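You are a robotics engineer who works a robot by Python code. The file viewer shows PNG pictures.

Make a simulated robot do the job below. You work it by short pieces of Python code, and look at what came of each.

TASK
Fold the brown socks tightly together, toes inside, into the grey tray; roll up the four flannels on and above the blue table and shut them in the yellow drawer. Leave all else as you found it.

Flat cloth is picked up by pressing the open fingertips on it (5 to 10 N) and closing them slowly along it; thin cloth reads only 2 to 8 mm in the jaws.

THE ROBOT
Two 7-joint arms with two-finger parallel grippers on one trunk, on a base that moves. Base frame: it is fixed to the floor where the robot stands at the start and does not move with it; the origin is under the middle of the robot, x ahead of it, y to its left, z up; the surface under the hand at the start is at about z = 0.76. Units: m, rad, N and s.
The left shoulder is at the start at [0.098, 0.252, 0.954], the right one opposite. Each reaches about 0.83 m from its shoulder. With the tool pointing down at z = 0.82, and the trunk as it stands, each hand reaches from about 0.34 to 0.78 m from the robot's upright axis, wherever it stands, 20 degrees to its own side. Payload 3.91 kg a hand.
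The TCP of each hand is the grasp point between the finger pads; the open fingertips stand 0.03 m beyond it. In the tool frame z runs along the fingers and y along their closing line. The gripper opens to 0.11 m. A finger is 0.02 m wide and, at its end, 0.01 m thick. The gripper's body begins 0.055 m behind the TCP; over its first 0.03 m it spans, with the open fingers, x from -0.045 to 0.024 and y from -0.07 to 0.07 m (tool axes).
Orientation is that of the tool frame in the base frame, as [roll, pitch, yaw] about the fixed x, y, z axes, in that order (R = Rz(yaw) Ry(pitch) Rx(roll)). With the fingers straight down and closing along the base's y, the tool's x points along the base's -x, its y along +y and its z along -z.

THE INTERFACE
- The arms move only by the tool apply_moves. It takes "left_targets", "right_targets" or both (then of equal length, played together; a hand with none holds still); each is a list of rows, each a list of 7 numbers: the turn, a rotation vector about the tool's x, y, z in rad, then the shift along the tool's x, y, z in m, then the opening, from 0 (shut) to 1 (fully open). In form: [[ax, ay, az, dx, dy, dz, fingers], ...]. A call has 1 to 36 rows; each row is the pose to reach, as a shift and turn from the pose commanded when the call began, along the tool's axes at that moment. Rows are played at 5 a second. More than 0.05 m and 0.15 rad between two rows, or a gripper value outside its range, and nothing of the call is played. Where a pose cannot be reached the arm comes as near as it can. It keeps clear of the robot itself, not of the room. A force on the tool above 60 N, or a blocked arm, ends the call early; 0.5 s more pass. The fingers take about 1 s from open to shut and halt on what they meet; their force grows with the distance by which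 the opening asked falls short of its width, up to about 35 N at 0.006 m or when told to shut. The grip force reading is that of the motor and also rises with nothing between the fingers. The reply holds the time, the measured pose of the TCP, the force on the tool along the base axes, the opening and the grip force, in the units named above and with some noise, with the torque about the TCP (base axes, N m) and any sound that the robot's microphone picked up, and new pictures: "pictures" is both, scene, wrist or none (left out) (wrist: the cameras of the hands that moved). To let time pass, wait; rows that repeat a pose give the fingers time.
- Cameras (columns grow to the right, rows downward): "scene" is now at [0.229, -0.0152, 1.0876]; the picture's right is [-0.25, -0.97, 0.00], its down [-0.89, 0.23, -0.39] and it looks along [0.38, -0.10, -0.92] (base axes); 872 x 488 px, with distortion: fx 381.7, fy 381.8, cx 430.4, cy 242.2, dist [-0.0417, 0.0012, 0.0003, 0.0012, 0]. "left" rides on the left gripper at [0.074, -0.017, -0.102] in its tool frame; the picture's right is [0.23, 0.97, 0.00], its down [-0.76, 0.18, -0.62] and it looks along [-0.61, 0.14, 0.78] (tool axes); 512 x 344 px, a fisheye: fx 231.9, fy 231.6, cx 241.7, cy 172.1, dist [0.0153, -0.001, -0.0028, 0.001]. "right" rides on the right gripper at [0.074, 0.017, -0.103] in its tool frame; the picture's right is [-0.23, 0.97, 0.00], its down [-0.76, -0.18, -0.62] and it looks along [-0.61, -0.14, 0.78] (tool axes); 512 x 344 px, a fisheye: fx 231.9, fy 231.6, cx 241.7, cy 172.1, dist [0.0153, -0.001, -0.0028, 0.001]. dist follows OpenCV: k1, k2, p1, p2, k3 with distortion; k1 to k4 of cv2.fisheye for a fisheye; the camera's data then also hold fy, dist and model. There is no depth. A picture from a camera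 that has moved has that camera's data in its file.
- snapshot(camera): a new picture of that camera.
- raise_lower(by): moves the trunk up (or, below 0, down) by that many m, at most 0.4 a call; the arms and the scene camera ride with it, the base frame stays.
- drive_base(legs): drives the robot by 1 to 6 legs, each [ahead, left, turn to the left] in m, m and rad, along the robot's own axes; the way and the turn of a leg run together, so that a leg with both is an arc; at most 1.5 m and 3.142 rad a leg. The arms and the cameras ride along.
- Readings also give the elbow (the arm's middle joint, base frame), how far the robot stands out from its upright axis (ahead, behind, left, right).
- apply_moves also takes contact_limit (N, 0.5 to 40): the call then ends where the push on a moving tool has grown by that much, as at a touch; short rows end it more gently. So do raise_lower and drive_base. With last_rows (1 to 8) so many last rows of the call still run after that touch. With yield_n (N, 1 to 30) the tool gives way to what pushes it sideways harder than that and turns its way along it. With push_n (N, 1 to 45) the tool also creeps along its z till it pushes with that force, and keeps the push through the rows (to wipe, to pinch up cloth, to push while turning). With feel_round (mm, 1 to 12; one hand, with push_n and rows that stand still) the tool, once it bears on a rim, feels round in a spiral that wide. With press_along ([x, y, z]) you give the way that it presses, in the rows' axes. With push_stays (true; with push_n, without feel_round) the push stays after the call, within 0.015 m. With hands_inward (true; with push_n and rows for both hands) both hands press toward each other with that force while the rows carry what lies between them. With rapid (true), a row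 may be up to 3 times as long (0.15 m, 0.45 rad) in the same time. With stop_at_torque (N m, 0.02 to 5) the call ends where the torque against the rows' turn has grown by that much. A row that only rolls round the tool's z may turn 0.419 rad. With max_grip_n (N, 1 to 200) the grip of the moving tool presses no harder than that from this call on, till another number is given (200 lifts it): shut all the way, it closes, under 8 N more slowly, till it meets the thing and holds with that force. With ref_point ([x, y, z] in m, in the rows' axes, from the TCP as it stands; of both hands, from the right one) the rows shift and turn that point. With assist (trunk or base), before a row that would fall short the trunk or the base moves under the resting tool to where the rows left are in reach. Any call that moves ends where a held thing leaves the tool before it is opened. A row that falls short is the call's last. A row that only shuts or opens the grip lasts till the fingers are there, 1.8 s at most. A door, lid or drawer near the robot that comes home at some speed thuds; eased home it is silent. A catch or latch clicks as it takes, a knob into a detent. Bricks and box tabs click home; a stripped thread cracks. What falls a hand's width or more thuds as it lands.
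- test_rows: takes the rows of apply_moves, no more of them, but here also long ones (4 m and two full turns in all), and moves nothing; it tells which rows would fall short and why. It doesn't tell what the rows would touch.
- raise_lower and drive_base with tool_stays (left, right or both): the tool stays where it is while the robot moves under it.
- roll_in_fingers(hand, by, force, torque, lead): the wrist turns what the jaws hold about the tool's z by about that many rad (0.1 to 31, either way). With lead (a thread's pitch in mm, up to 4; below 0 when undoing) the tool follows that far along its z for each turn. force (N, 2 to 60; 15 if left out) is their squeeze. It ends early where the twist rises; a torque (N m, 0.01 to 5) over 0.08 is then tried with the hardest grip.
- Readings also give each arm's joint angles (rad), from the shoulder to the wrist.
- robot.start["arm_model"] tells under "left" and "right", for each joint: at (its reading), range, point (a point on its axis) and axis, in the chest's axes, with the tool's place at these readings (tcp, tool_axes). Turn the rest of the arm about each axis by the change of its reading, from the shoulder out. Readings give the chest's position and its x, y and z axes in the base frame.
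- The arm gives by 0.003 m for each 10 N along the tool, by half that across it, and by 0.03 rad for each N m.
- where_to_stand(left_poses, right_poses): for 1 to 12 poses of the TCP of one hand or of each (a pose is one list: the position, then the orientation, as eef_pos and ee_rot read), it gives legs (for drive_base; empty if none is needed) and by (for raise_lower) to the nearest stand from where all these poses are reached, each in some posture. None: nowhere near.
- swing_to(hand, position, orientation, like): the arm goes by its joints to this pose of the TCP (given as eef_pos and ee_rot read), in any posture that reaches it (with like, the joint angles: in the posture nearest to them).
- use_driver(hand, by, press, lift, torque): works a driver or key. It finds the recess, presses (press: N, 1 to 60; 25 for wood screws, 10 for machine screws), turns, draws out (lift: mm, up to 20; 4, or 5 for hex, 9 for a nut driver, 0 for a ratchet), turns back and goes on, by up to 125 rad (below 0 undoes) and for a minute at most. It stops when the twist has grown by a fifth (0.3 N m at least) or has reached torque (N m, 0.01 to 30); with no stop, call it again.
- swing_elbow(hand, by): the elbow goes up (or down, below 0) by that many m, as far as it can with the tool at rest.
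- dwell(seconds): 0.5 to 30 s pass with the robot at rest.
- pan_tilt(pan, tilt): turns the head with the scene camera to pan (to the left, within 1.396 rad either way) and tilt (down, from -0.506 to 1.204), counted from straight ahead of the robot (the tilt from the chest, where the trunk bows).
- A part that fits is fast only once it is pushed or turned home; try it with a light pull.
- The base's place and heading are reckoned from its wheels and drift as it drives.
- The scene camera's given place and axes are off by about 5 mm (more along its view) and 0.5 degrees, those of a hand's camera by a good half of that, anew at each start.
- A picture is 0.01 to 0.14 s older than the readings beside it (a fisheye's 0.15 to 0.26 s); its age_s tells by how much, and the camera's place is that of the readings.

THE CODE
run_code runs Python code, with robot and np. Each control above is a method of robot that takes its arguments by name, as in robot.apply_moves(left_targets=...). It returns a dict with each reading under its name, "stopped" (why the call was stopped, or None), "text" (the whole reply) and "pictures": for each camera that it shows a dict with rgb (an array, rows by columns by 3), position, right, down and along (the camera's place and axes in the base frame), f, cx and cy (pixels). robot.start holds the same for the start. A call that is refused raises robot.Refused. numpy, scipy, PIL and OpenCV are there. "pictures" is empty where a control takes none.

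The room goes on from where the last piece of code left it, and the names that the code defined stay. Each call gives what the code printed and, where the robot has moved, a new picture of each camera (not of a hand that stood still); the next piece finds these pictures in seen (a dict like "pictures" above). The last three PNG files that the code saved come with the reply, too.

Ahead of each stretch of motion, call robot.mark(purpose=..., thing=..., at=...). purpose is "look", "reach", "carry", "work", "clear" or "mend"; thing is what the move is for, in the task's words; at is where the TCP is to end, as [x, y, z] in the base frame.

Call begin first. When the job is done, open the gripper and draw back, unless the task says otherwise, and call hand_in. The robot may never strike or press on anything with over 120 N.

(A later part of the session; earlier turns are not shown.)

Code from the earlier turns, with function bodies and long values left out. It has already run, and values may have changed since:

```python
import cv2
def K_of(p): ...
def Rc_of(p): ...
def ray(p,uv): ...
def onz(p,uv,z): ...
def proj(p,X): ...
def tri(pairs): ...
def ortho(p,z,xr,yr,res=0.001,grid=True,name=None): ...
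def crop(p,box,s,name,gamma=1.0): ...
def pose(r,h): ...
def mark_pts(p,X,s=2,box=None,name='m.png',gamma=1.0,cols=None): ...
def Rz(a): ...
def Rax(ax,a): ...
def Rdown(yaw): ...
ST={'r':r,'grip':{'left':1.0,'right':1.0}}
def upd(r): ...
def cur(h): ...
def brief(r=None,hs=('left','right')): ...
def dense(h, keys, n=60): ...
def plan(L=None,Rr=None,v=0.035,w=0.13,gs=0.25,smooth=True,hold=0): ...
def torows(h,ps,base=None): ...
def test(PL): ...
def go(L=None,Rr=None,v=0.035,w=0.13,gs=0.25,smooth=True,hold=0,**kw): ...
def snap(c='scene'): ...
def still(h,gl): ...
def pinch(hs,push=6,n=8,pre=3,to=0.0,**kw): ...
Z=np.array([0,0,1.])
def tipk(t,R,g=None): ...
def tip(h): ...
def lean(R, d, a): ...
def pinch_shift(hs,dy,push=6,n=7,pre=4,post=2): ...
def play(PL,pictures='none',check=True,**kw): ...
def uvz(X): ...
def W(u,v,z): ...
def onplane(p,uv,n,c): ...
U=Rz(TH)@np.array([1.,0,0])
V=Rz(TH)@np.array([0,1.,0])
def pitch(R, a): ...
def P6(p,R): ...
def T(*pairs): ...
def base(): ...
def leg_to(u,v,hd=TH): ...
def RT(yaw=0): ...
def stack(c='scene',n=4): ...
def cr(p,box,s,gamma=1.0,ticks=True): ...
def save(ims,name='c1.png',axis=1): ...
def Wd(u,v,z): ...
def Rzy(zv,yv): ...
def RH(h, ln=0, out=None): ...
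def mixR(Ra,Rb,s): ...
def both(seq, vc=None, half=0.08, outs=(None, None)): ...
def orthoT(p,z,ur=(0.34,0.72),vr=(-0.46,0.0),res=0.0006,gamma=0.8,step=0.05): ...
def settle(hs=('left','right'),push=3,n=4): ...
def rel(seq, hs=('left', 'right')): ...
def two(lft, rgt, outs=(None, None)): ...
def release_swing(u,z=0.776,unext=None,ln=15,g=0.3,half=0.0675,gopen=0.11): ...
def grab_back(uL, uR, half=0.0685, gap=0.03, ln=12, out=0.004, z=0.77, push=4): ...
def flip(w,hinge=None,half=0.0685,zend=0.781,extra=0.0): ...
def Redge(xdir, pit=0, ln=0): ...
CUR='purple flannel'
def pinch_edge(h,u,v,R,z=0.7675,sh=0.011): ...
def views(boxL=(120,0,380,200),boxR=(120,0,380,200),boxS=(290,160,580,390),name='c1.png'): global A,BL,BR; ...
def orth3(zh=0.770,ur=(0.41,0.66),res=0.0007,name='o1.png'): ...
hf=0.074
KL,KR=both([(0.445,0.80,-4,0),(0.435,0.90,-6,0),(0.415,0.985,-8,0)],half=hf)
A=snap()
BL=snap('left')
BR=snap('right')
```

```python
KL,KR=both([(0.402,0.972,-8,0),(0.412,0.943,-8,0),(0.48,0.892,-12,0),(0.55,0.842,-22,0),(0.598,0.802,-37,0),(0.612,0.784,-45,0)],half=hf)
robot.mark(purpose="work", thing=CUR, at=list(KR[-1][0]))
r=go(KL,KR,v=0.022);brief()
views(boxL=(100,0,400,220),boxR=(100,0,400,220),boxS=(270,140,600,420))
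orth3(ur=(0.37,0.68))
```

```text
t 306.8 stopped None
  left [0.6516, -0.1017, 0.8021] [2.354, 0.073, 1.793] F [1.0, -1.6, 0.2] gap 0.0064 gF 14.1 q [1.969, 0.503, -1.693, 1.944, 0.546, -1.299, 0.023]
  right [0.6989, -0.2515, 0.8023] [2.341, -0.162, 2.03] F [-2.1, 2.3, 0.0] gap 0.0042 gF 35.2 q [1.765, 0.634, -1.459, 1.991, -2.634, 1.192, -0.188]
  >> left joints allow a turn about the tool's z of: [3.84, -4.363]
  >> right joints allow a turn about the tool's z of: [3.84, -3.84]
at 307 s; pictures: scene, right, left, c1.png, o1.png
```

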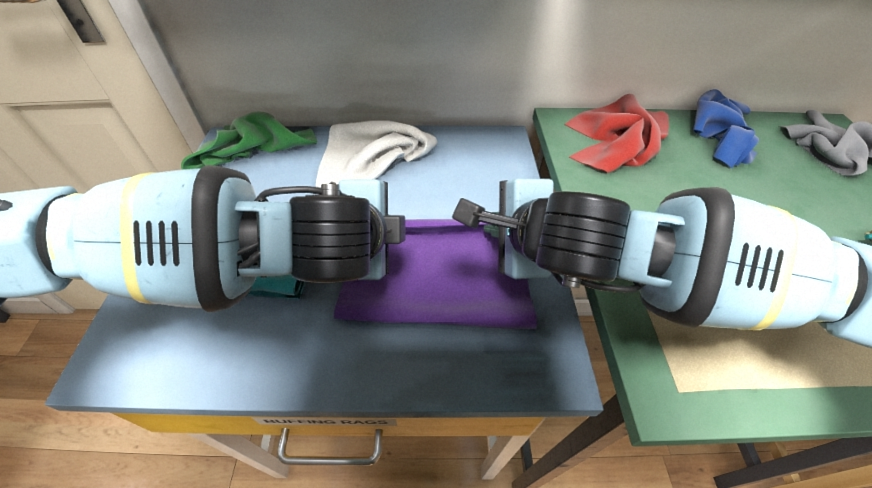

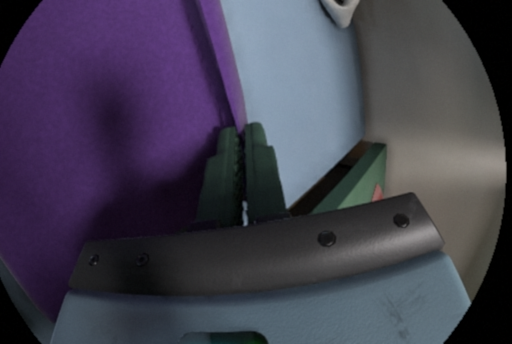

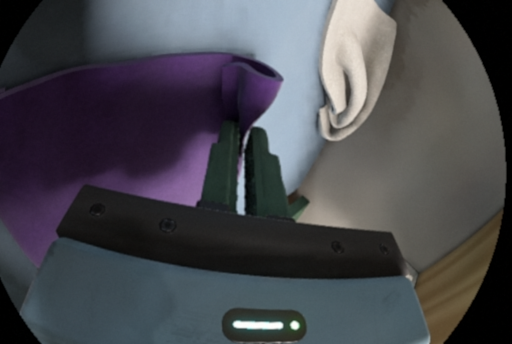

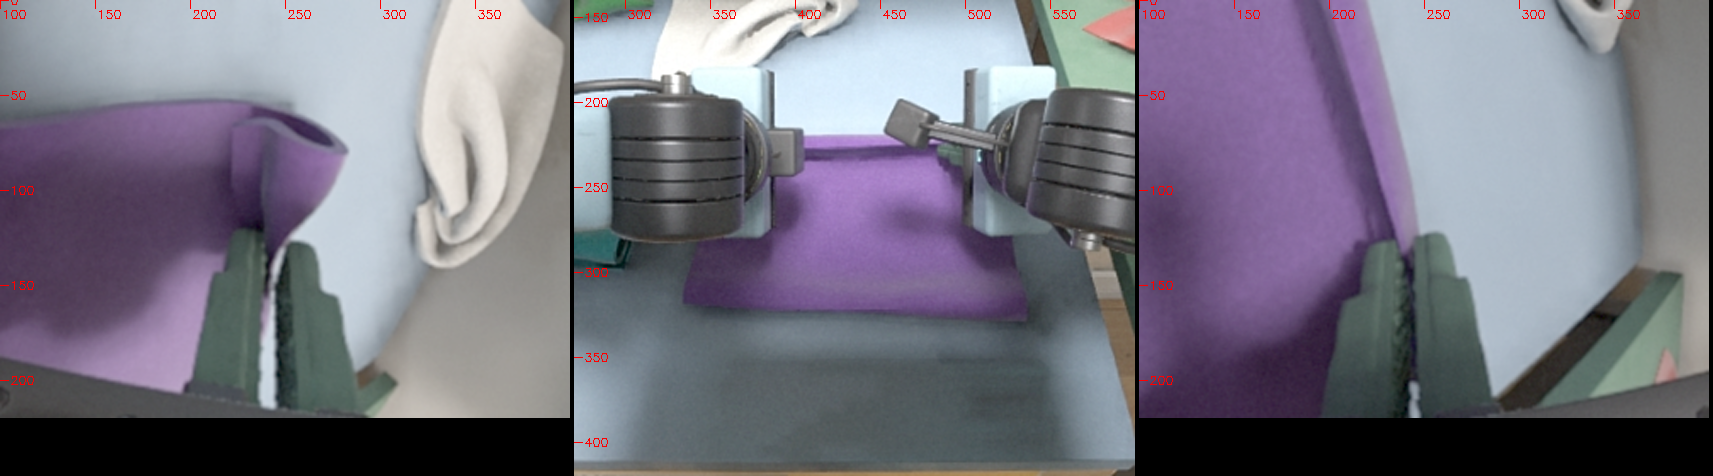

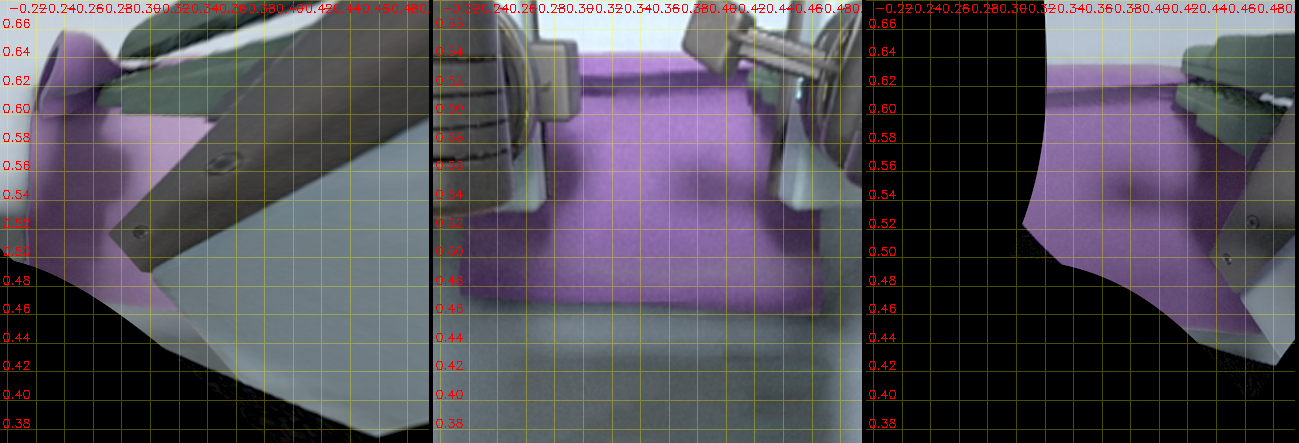

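```python
save([cr(A,(310,260,570,350),5,0.55)],'c1.png')
def tst(KL,KR,**k):
    PL=plan(KL,KR,**k);n=len(next(iter(PL.values())));idx=np.unique(np.round(np.linspace(0,n-1,min(n,36))).astype(int))
    return n,robot.test_rows(**{h+'_targets':torows(h,[ps[i] for i in idx]) for h,ps in PL.items()})['text'][:600]
for ln in (-8,0,8):
    KL,KR=both([(0.55,0.85,-25,0),(0.44,0.97,-8,0),(0.345,0.985,ln,0),(0.335,0.93,ln,0),(0.40,0.905,-6,0),(0.50,0.87,-14,0),(0.58,0.82,-30,0),(0.612,0.79,-45,0)],half=hf)
    print(ln,tst(KL,KR))
print(ST['r'].keys())
print({k:ST['r'][k] for k in ST['r'] if 'chest' in k or 'stand' in k or 'elbow' in k})
```

```text
-8 (23, 'every row is in reach')
0 (23, 'every row is in reach')
8 (23, 'every row is in reach')
dict_keys(['stopped', 'text', 'time', 'left_eef_pos', 'left_ee_rot', 'left_contact_force', 'left_torque', 'left_finger_gap', 'left_gripper_force', 'left_joint angles', 'left_elbow', 'right_eef_pos', 'right_ee_rot', 'right_contact_force', 'right_torque', 'right_finger_gap', 'right_gripper_force', 'right_joint angles', 'right_elbow', "left joints allow a turn about the tool's z of", "right joints allow a turn about the tool's z of", 'trunk travel left (down, up)', 'robot x, y, heading', 'stands out', 'chest position', 'chest axes', 'head pan, tilt', 'pictures'])
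{'left_elbow': [0.3729, 0.1471, 0.9838], 'right_elbow': [0.5768, -0.6402, 0.938], 'stands out': [0.61, 0.32, 0.45, 0.49], 'chest position': [0.1826, -0.3153, 1.0543], 'chest axes': [[0.799, 0.2435, -0.5498], [-0.2916, 0.9565, 0.0], [0.5259, 0.1603, 0.8353]]}
at 307 s; pictures: scene, c1.png
```

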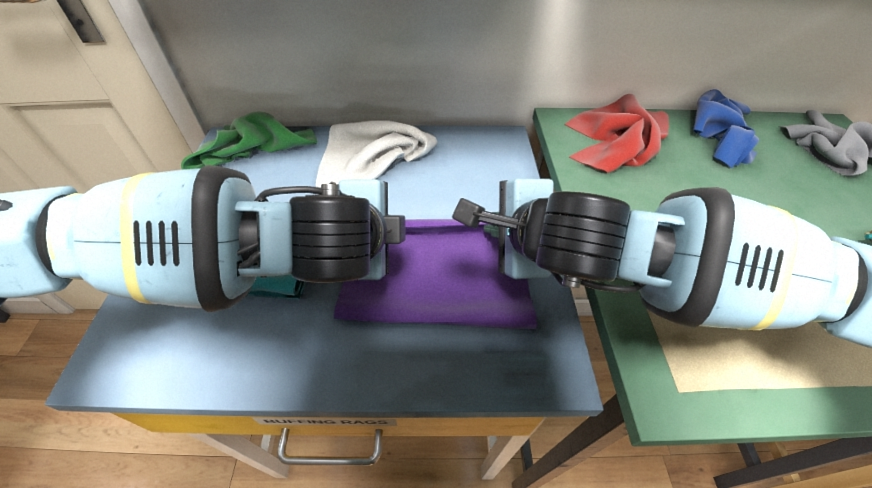

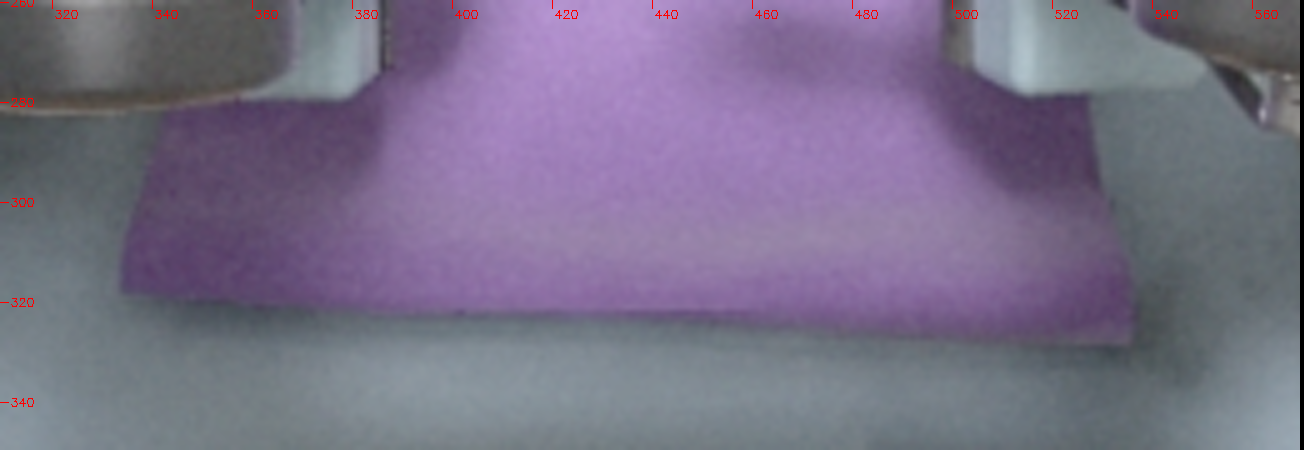

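```python
KL,KR=both([(0.585,0.83,-32,0),(0.52,0.90,-16,0),(0.44,0.94,-4,0),(0.37,0.938,0,0),(0.315,0.932,0,0),(0.31,0.922,0,0),(0.36,0.905,0,0),(0.45,0.875,-10,0),(0.54,0.835,-26,0),(0.60,0.803,-42,0),(0.622,0.795,-47,0)],half=hf)
print(tst(KL,KR,v=0.024))
robot.mark(purpose="mend", thing=CUR, at=list(KR[-1][0]))
r=go(KL,KR,v=0.024);brief()
views(boxL=(100,0,400,220),boxR=(100,0,400,220),boxS=(270,140,600,420))
orth3(ur=(0.37,0.68))
```

```text
(31, 'every row is in reach')
t 313.5 stopped None
  left [0.6612, -0.0996, 0.8123] [2.323, 0.07, 1.789] F [0.3, -0.7, -0.2] gap 0.0045 gF 35.2 q [2.011, 0.496, -1.717, 1.93, 0.543, -1.279, 0.035]
  right [0.7062, -0.2486, 0.8124] [2.309, -0.15, 2.038] F [-1.9, 1.2, -0.6] gap 0.0042 gF 34.7 q [1.792, 0.632, -1.471, 1.983, -2.646, 1.182, -0.187]
  >> left joints allow a turn about the tool's z of: [3.84, -4.363]
  >> right joints allow a turn about the tool's z of: [3.665, -3.84]
at 314 s; pictures: scene, right, left, c1.png, o1.png
```

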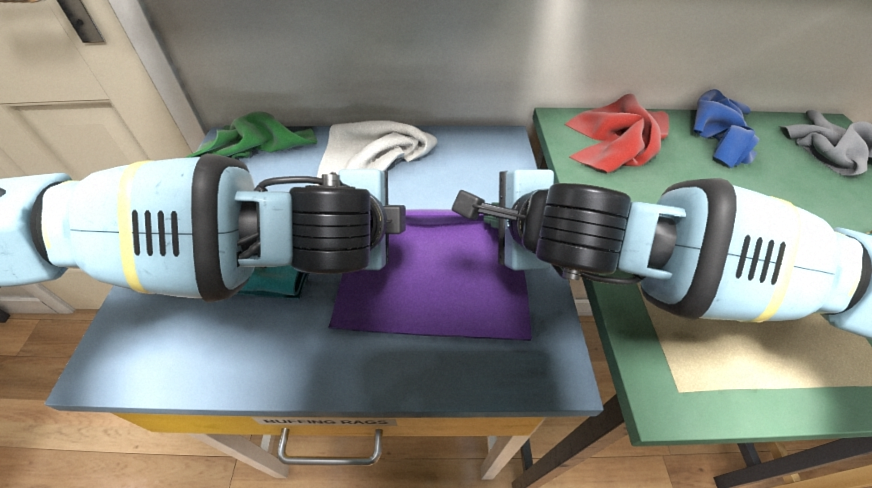

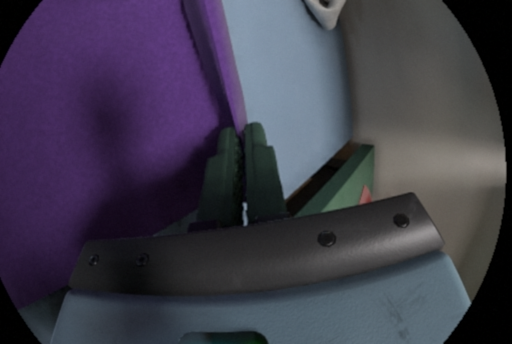

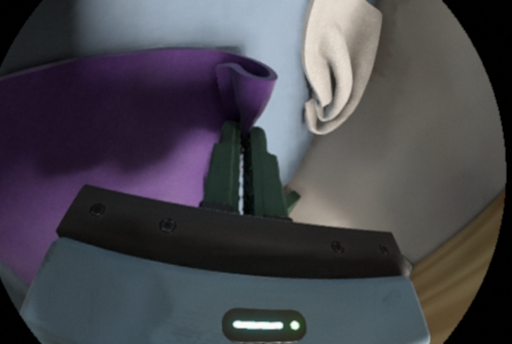

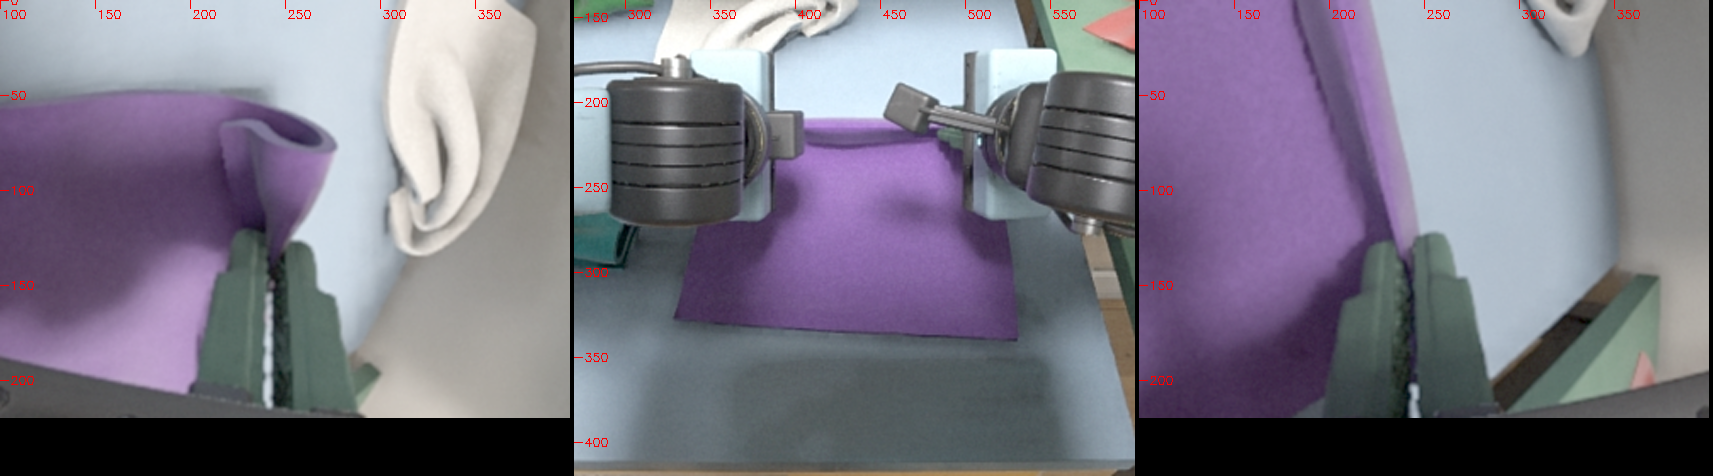

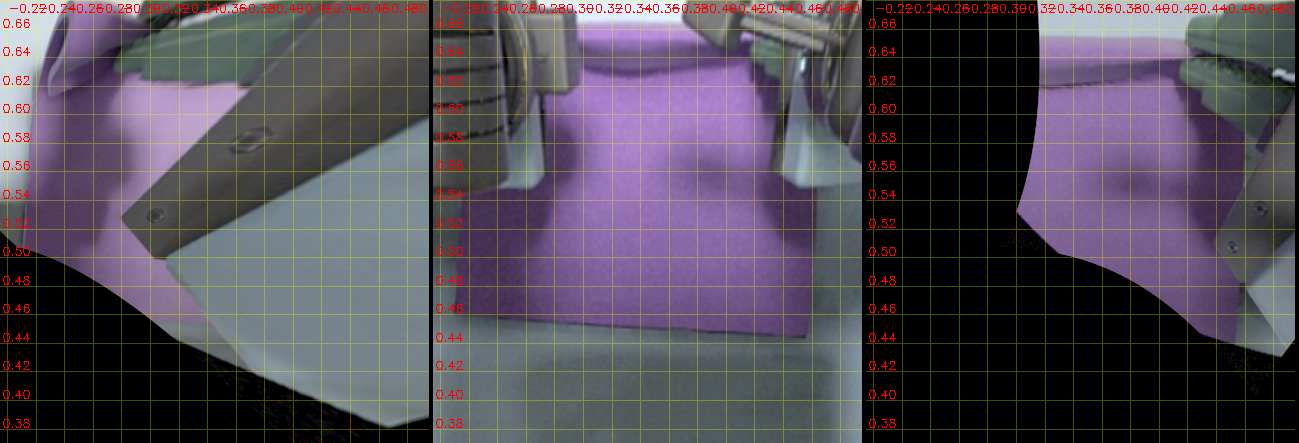

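```python
KL,KR=both([(0.603,0.788,-47,0),(0.585,0.783,-47,0),(0.570,0.776,-46,0)],half=hf-0.001)
robot.mark(purpose="work", thing=CUR+" roll", at=list(KR[-1][0]))
r=go(KL,KR,v=0.012);brief()
views(boxL=(130,20,350,180),boxR=(130,0,350,180),boxS=(330,180,560,360))
orth3(zh=0.774,ur=(0.43,0.66))
```

```text
t 315.2 stopped None
  left [0.6124, -0.1153, 0.7936] [2.326, 0.071, 1.796] F [0.6, 0.0, 0.7] gap 0.0045 gF 34.9 q [1.948, 0.51, -1.742, 2.08, 0.452, -1.398, 0.136]
  right [0.6579, -0.2637, 0.794] [2.323, -0.154, 2.028] F [-1.3, 1.2, 0.0] gap 0.0042 gF 35.3 q [1.735, 0.665, -1.51, 2.135, -2.737, 1.272, -0.086]
  >> left joints allow a turn about the tool's z of: [4.014, -4.189]
  >> right joints allow a turn about the tool's z of: [3.491, -3.84]
at 315 s; pictures: scene, right, left, c1.png, o1.png
```

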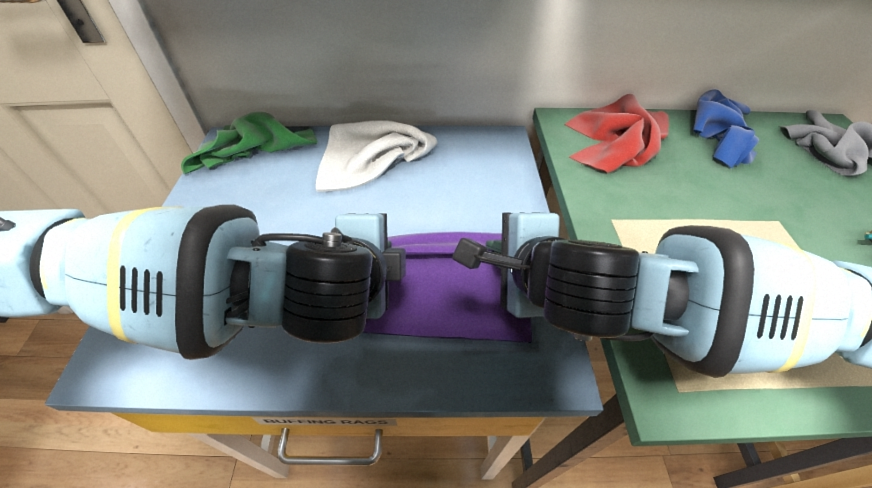

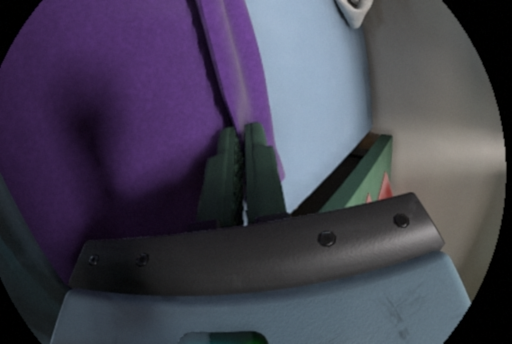

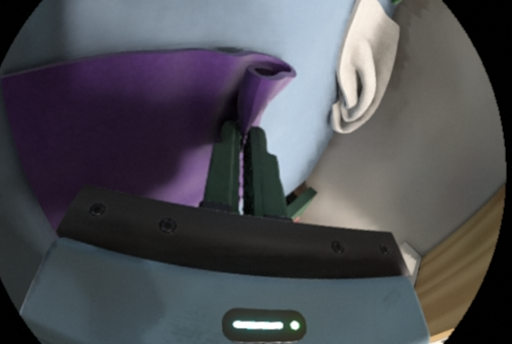

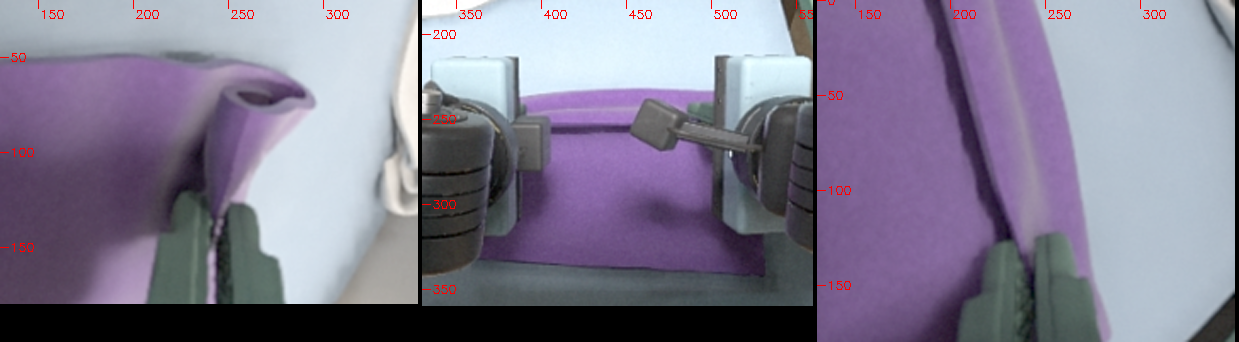

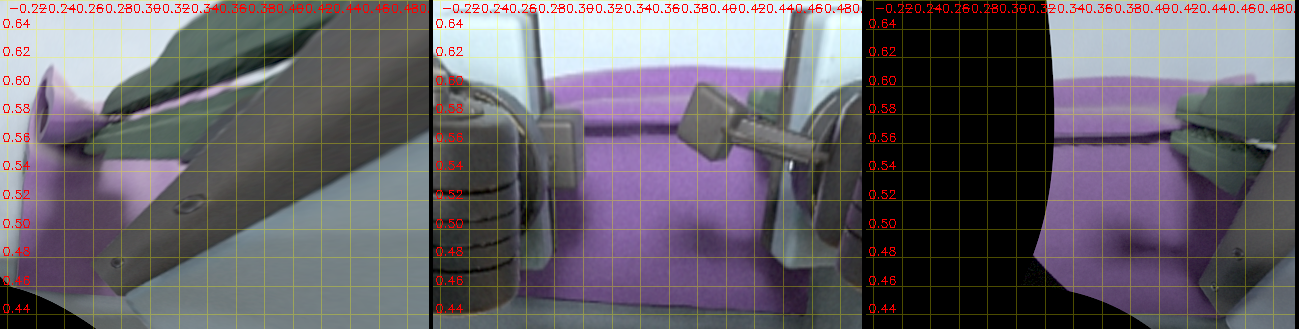

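```python
def avg(c,n=4):
    ps=[snap(c) for _ in range(n)];p=dict(ps[-1]);p['rgb']=np.mean([q['rgb'] for q in ps],0).astype(np.uint8);return p
BL=avg('left')
def endview(p,v,ur=(0.50,0.65),zr=(0.755,0.82),res=0.0002,gamma=0.55):
    us=np.arange(ur[0],ur[1],res);zs=np.arange(zr[1],zr[0],-res);Ug,Zg=np.meshgrid(us,zs)
    X=Ug.reshape(-1,1)*U+v*V+Zg.reshape(-1,1)*Z
    uv=np.nan_to_num(proj(p,X).reshape(*Ug.shape,2),nan=-100).astype(np.float32)
    im=cv2.remap(np.ascontiguousarray(p['rgb']),uv[...,0],uv[...,1],cv2.INTER_CUBIC);im=(255*(im/255.)**gamma).astype(np.uint8);ov=im.copy()
    for x in np.arange(np.ceil(ur[0]*100)/100,ur[1],0.01):
        c_=int((x-ur[0])/res);cv2.line(ov,(c_,0),(c_,im.shape[0]),(255,255,0),1)
    for z in np.arange(np.ceil(zr[0]*100)/100,zr[1],0.01):
        r_=int((zr[1]-z)/res);cv2.line(ov,(0,r_),(im.shape[1],r_),(255,255,0),1)
    im=cv2.addWeighted(ov,0.2,im,0.8,0)
    for x in np.arange(np.ceil(ur[0]*100)/100,ur[1],0.02): cv2.putText(im,'%.2f'%x,(int((x-ur[0])/res)+1,12),0,0.4,(255,0,0),1)
    for z in np.arange(np.ceil(zr[0]*100)/100,zr[1],0.01): cv2.putText(im,'%.2f'%z,(2,int((zr[1]-z)/res)-2),0,0.4,(255,0,0),1)
    return im
save([cr(BL,(180,30,320,140),6,0.5),endview(BL,-0.235,zr=(0.74,0.82))],'c1.png')
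print(uvz(np.array(BL['position'])))
```

```text
[ 0.4716 -0.205   0.8468]
at 315 s; pictures: c1.png
```

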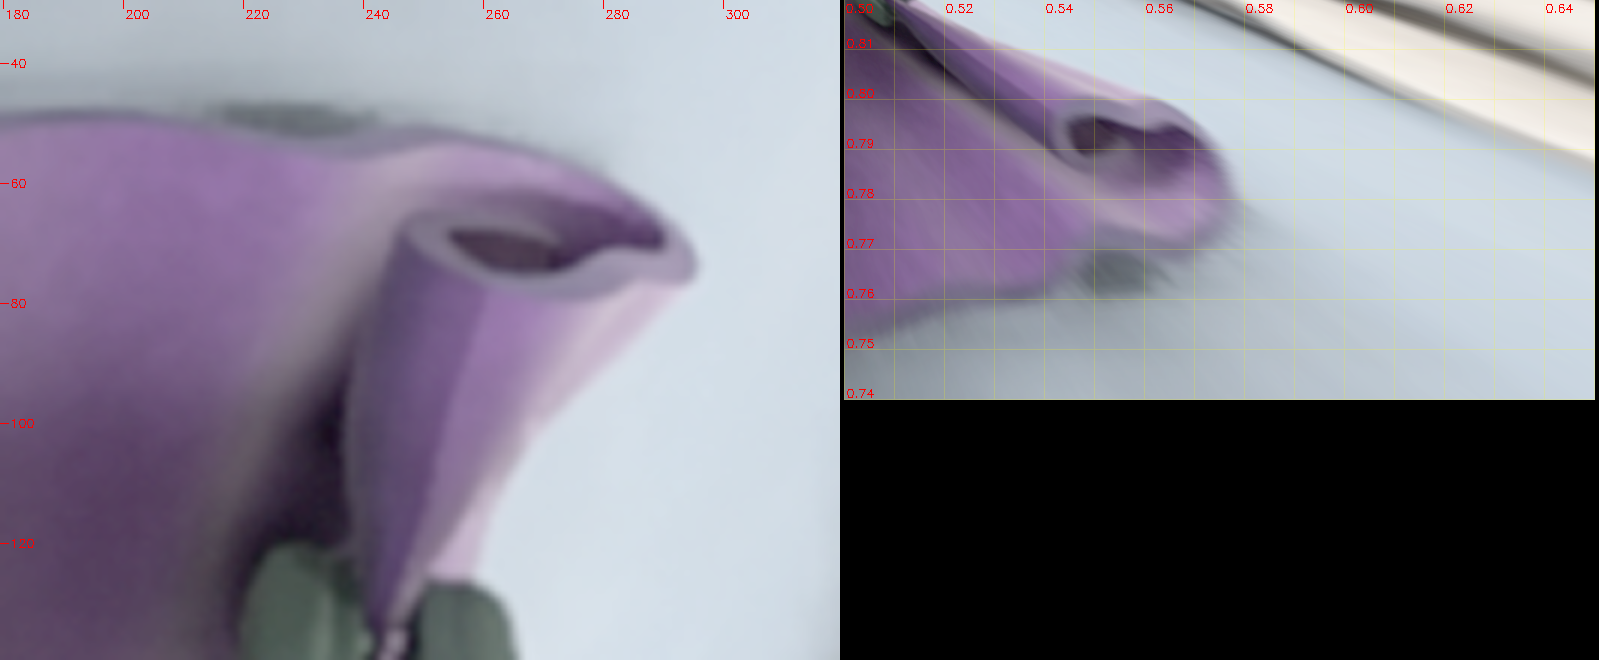

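```python
def release2(u,z=0.776,unext=None,ln=12,g=0.25,half=0.0685,half0=None,gopen=0.11,znext=0.81,back=0.017):
    h0=half if half0 is None else half0
    KL,KR=both([(u-0.002,z,-46,0,h0),(u-0.003,z+0.003,-46,gopen,h0),(u-back,z+0.008,-46,gopen,h0),(u-back-0.006,z+0.032,-34,0.18,h0),(u+0.005,z+0.045,-10,g,half),(unext,znext,ln,g,half)],half=half)
    robot.mark(purpose="clear", thing=CUR+" roll", at=list(KR[-1][0]))
    return go(KL,KR,v=0.014,w=0.13,gs=0.05)
r=release2(0.568,0.7755,unext=0.598,half0=hf-0.001);brief()
views(boxL=(130,20,350,180),boxR=(130,0,350,180),boxS=(330,180,560,360))
orth3(zh=0.774,ur=(0.43,0.66))
```

```text
t 318.5 stopped None
  left [0.6627, -0.1047, 0.8353] [-2.925, 0.107, 1.889] F [0.2, 0.1, 0.0] gap 0.0277 gF 0.1 q [2.047, 0.243, -1.459, 1.143, 1.679, -1.653, -0.653]
  right [0.706, -0.2433, 0.8349] [-2.928, -0.227, 1.822] F [-0.1, 0.3, 0.0] gap 0.028 gF 0.0 q [1.95, 0.342, -1.302, 1.227, -1.511, 1.648, -0.675]
  >> left joints allow a turn about the tool's z of: [2.269, -3.665]
  >> right joints allow a turn about the tool's z of: [3.665, -2.269]
at 318 s; pictures: scene, right, left, c1.png, o1.png
```

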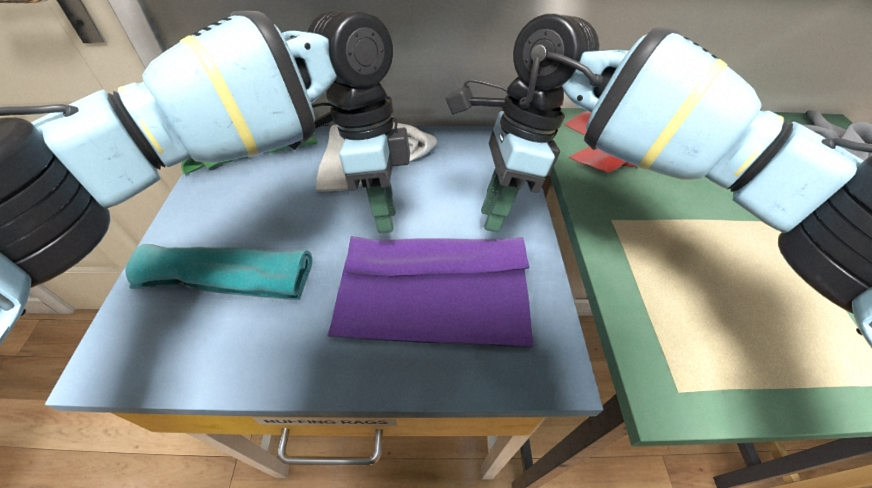

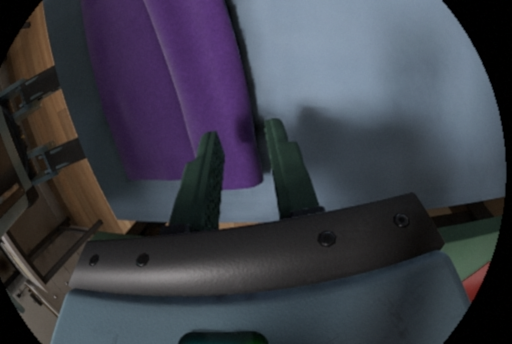

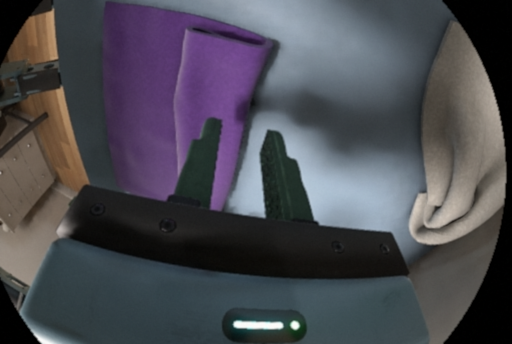

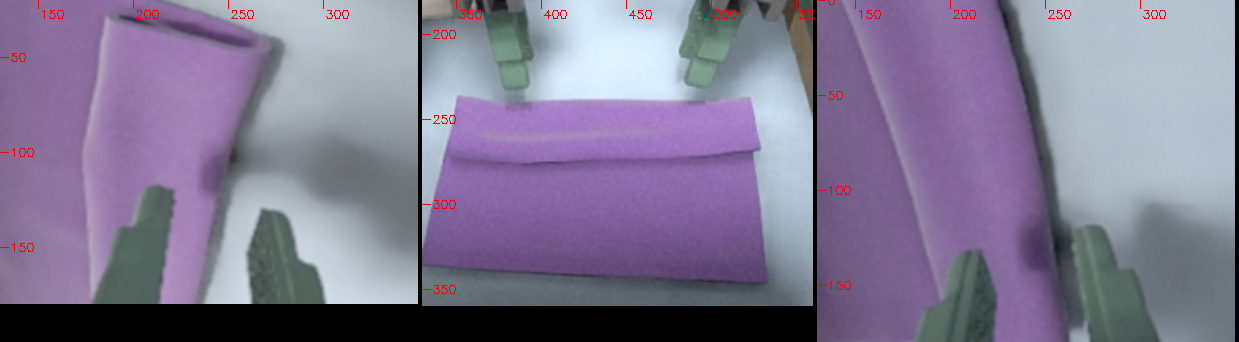

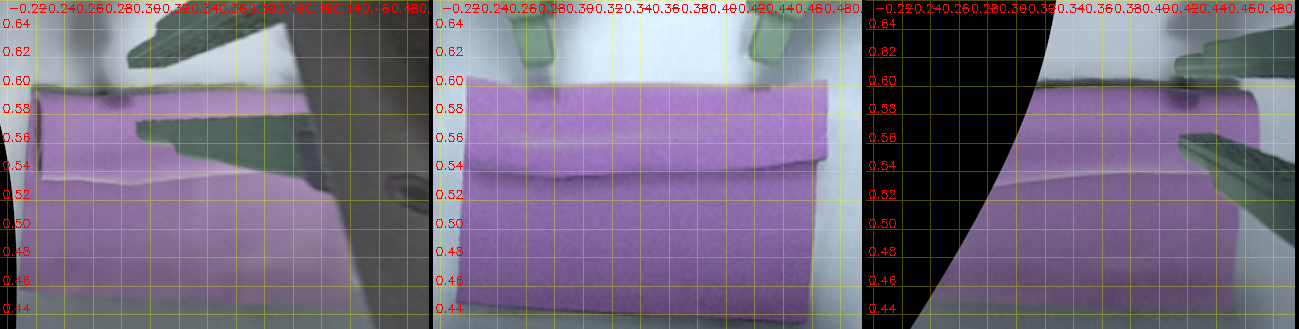

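```python
A=avg('scene');BL=avg('left');BR=avg('right')
save([cr(BL,(90,0,300,120),4,0.55),cr(BR,(70,100,290,220),4,0.55)],'c1.png')
save([cr(A,(315,225,550,360),6,0.6)],'c2.png')
def tz(p,px,z): return np.round(uvz(np.ravel(onz(p,px,z))),4)
print(tz(BL,(105,3),0.766),tz(BL,(186,28),0.769),tz(BL,(273,42),0.769))
print(tz(BR,(127,180),0.766),tz(BR,(262,183),0.769))
for px in [(329,336),(532,346),(351,237),(524,237),(346,269),(528,267)]: print(px,tz(A,px,0.772))
```

```text
[ 0.4498 -0.2306  0.766 ] [ 0.5329 -0.2444  0.769 ] [ 0.5965 -0.2392  0.769 ]
[ 0.43   -0.4749  0.766 ] [ 0.5938 -0.4889  0.769 ]
(329, 336) [ 0.4515 -0.2309  0.772 ]
(532, 346) [ 0.4381 -0.4777  0.772 ]
(351, 237) [ 0.6112 -0.2373  0.772 ]
(524, 237) [ 0.6107 -0.4951  0.772 ]
(346, 269) [ 0.5526 -0.238   0.772 ]
(528, 267) [ 0.5556 -0.492   0.772 ]
at 318 s; pictures: c1.png, c2.png
```

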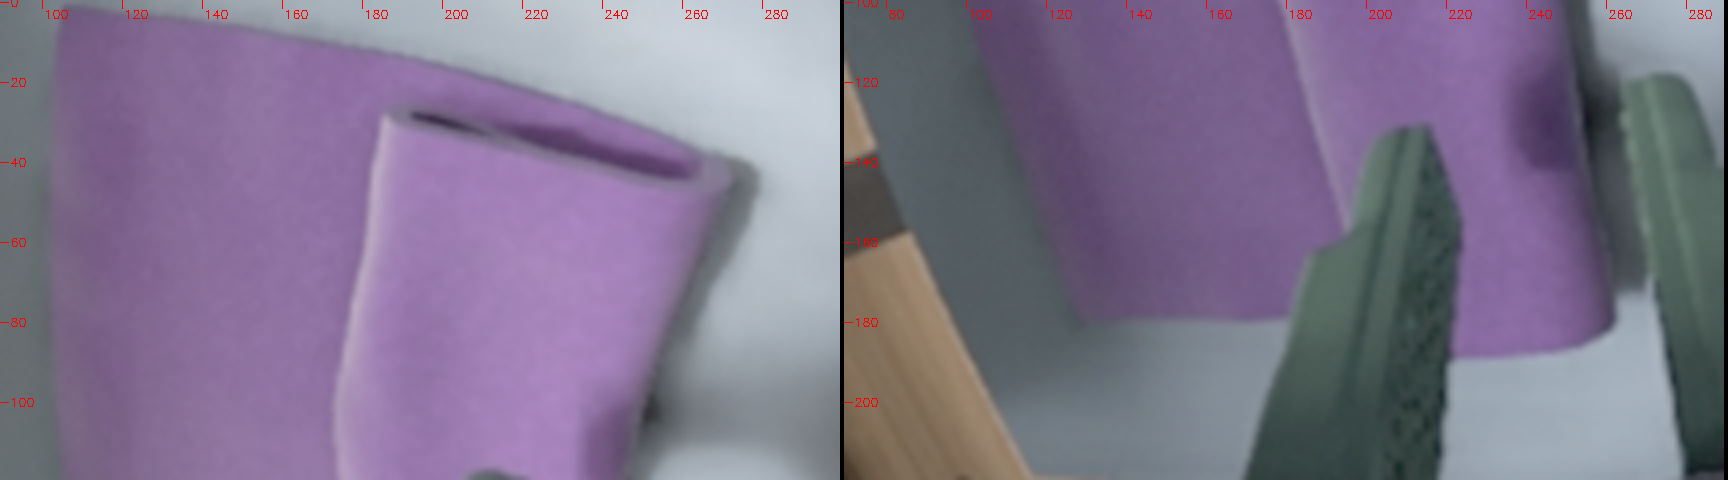

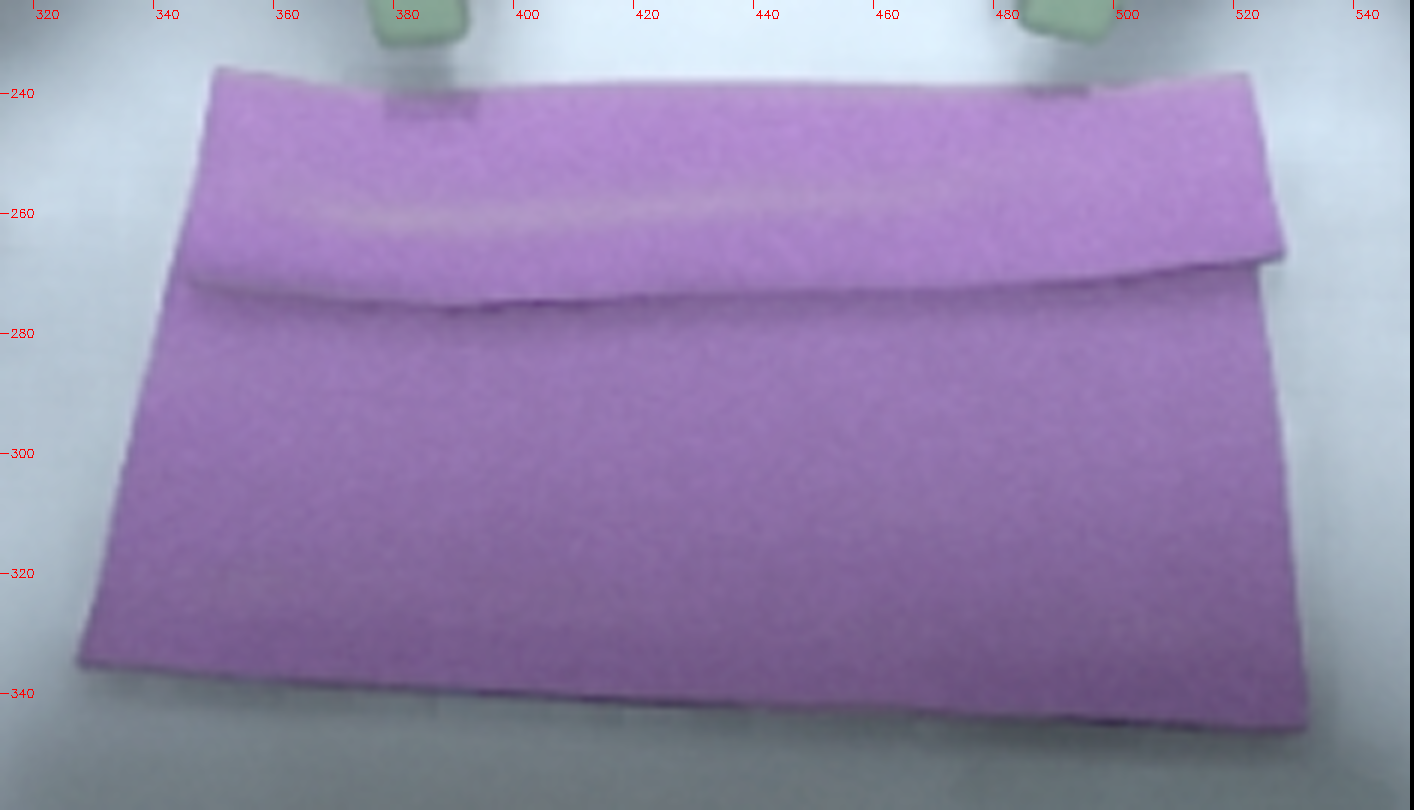

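```python
for px in [(183,40),(178,70),(173,100),(174,130),(177,170)]: print('L',px,tz(BL,px,0.771))
for px in [(160,50),(178,100),(186,130),(193,155)]: print('R',px,tz(BR,px,0.771))
for px in [(385,275),(440,273),(490,271)]: print('S',px,tz(A,px,0.775))
VC=-0.361
orth3(zh=0.771,ur=(0.50,0.63),res=0.0005)
```

```text
L (183, 40) [ 0.5327 -0.2535  0.771 ]
L (178, 70) [ 0.5315 -0.2786  0.771 ]
L (173, 100) [ 0.5292 -0.3069  0.771 ]
L (174, 130) [ 0.532  -0.3379  0.771 ]
L (177, 170) [ 0.5373 -0.3887  0.771 ]
R (160, 50) [ 0.5328 -0.3541  0.771 ]
R (178, 100) [ 0.5371 -0.4012  0.771 ]
R (186, 130) [ 0.5363 -0.429   0.771 ]
R (193, 155) [ 0.5355 -0.4535  0.771 ]
S (385, 275) [ 0.5403 -0.2936  0.775 ]
S (440, 273) [ 0.5436 -0.3687  0.775 ]
S (490, 271) [ 0.5468 -0.4375  0.775 ]
at 318 s; pictures: o1.png
```

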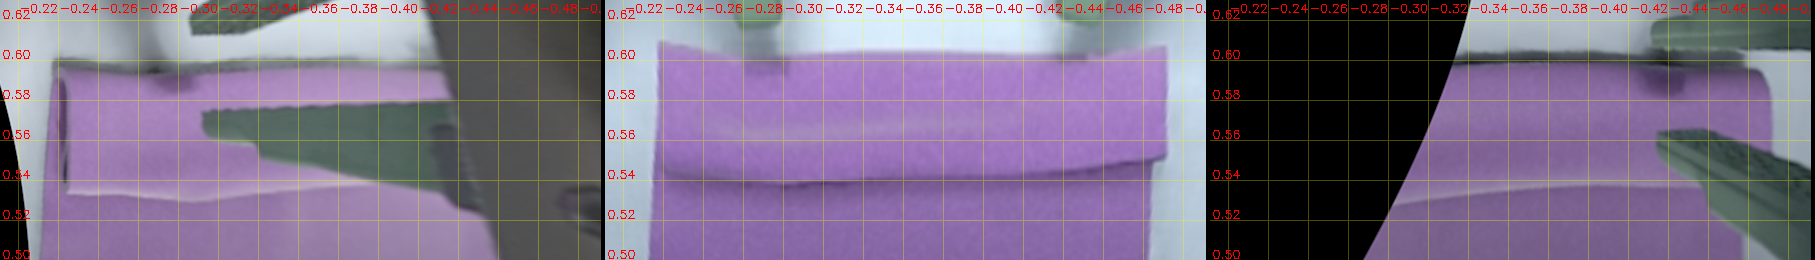

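```python
g=0.038/0.11;hf=0.072
KL,KR=two([(0.548,VC+hf,0.795,2,g),(0.544,VC+hf,0.772,0,g)],[(0.554,VC-hf,0.795,2,g),(0.551,VC-hf,0.773,0,g)])
robot.mark(purpose="mend", thing=CUR+" roll", at=list(KR[-1][0]))
go(KL,KR,v=0.014)
r=pinch_shift(['left','right'],0.014,push=3,pre=3,n=6,post=2)
print('tips',uvz(tip('left')),uvz(tip('right')),'gaps',r['left_finger_gap'],r['right_finger_gap'],r['left_gripper_force'],r['right_gripper_force'])
BL=avg('left');BR=avg('right');A=avg('scene')
save([cr(BL,(170,20,320,160),4,0.55),cr(A,(330,200,550,350),3,0.6),cr(BR,(170,20,320,160),4,0.55)],'c1.png')
```

```text
tips [ 0.5581 -0.2887  0.7725] [ 0.5635 -0.4327  0.7734] gaps 0.0067 0.0073 13.3 17.7
at 323 s; pictures: scene, right, left, c1.png
```

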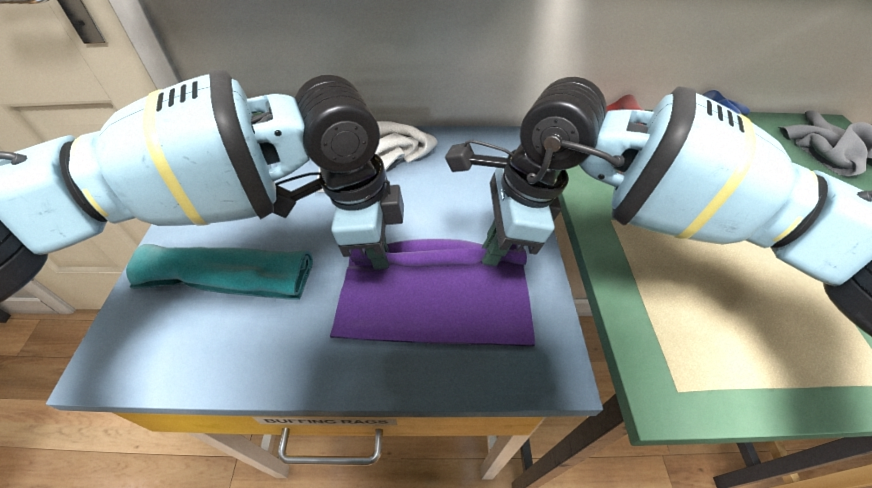

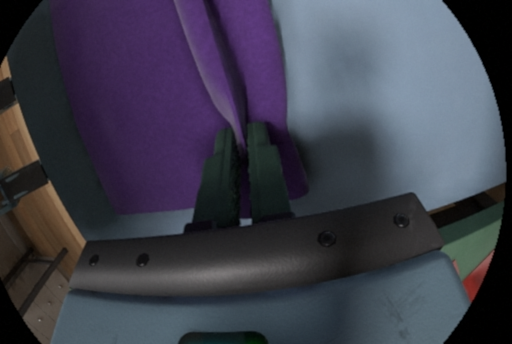

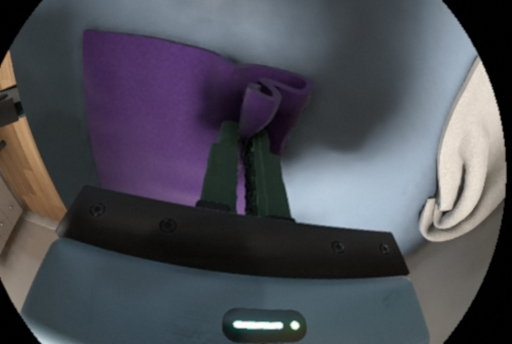

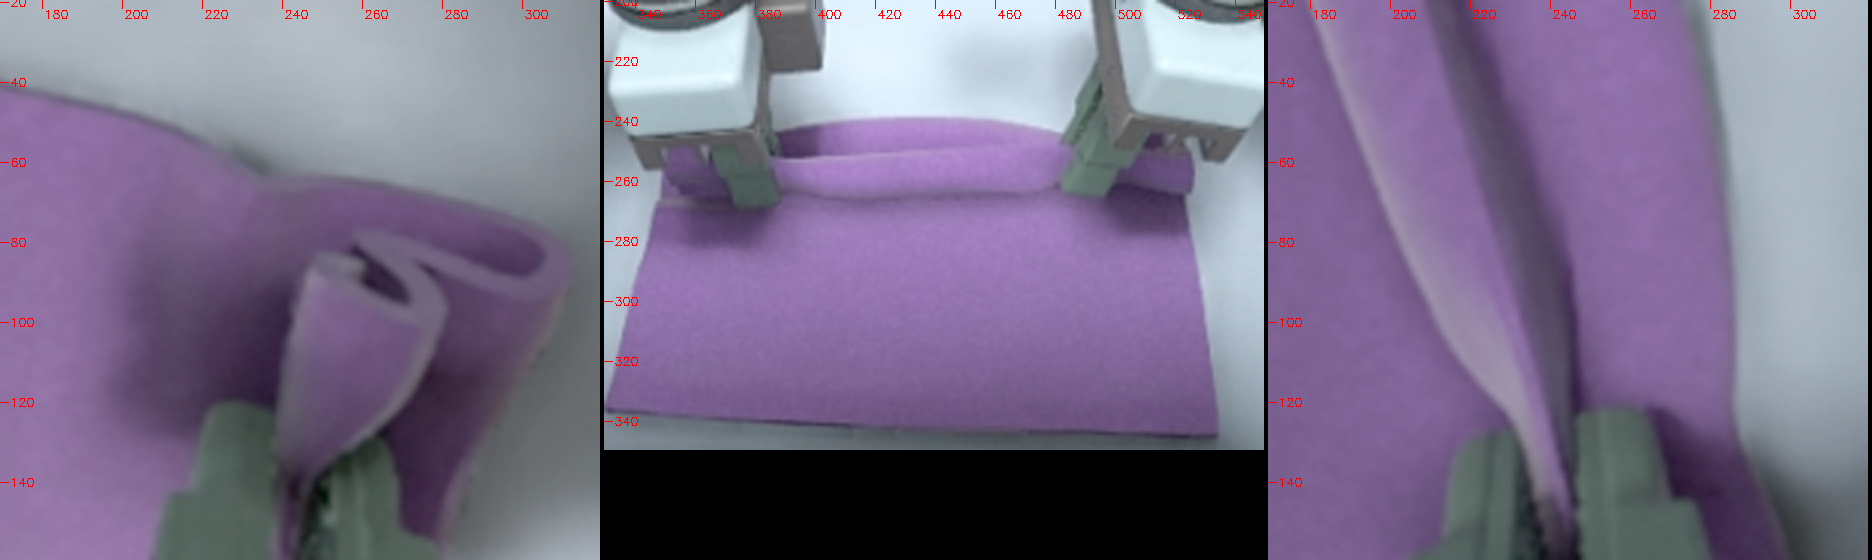

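```python
def pair(seq,du=0.0,half=None):
    half=hf if half is None else half
    return two([(s[0],VC+(s[4] if len(s)>4 else half),s[1],s[2],s[3]) for s in seq],[(s[0]+du,VC-(s[4] if len(s)>4 else half),s[1]+0.0008,s[2],s[3]) for s in seq])
KL,KR=pair([(0.566,0.787,0,0),(0.592,0.798,-2,0),(0.612,0.796,-10,0),(0.598,0.791,-30,0),(0.580,0.781,-40,0)],du=0.004)
robot.mark(purpose="work", thing=CUR+" roll", at=list(KR[-1][0]))
r=go(KL,KR,v=0.014,w=0.1);brief()
def look3(boxL=(170,20,330,160),boxS=(330,200,550,350),boxR=(150,20,310,160),ur=(0.50,0.65),zh=0.775):
    global A,BL,BR
    BL=avg('left',3);BR=avg('right',3);A=avg('scene',3)
    save([cr(BL,boxL,3.6,0.55),cr(A,boxS,3,0.6),cr(BR,boxR,3.6,0.55)],'c1.png')
    orth3(zh=zh,ur=ur,res=0.0005)
look3()
```

```text
t 325.8 stopped None
  left [0.6235, -0.1088, 0.7987] [2.445, 0.082, 1.794] F [0.3, 0.1, 0.4] gap 0.0045 gF 35.1 q [1.96, 0.522, -1.67, 2.014, 0.635, -1.346, 0.017]
  right [0.6723, -0.2541, 0.7992] [2.431, -0.171, 2.013] F [-1.0, 0.7, -0.2] gap 0.0064 gF 13.5 q [1.772, 0.63, -1.459, 2.044, -2.548, 1.262, -0.169]
  >> left joints allow a turn about the tool's z of: [3.84, -4.363]
  >> right joints allow a turn about the tool's z of: [3.84, -3.84]
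at 326 s; pictures: scene, right, left, c1.png, o1.png
```

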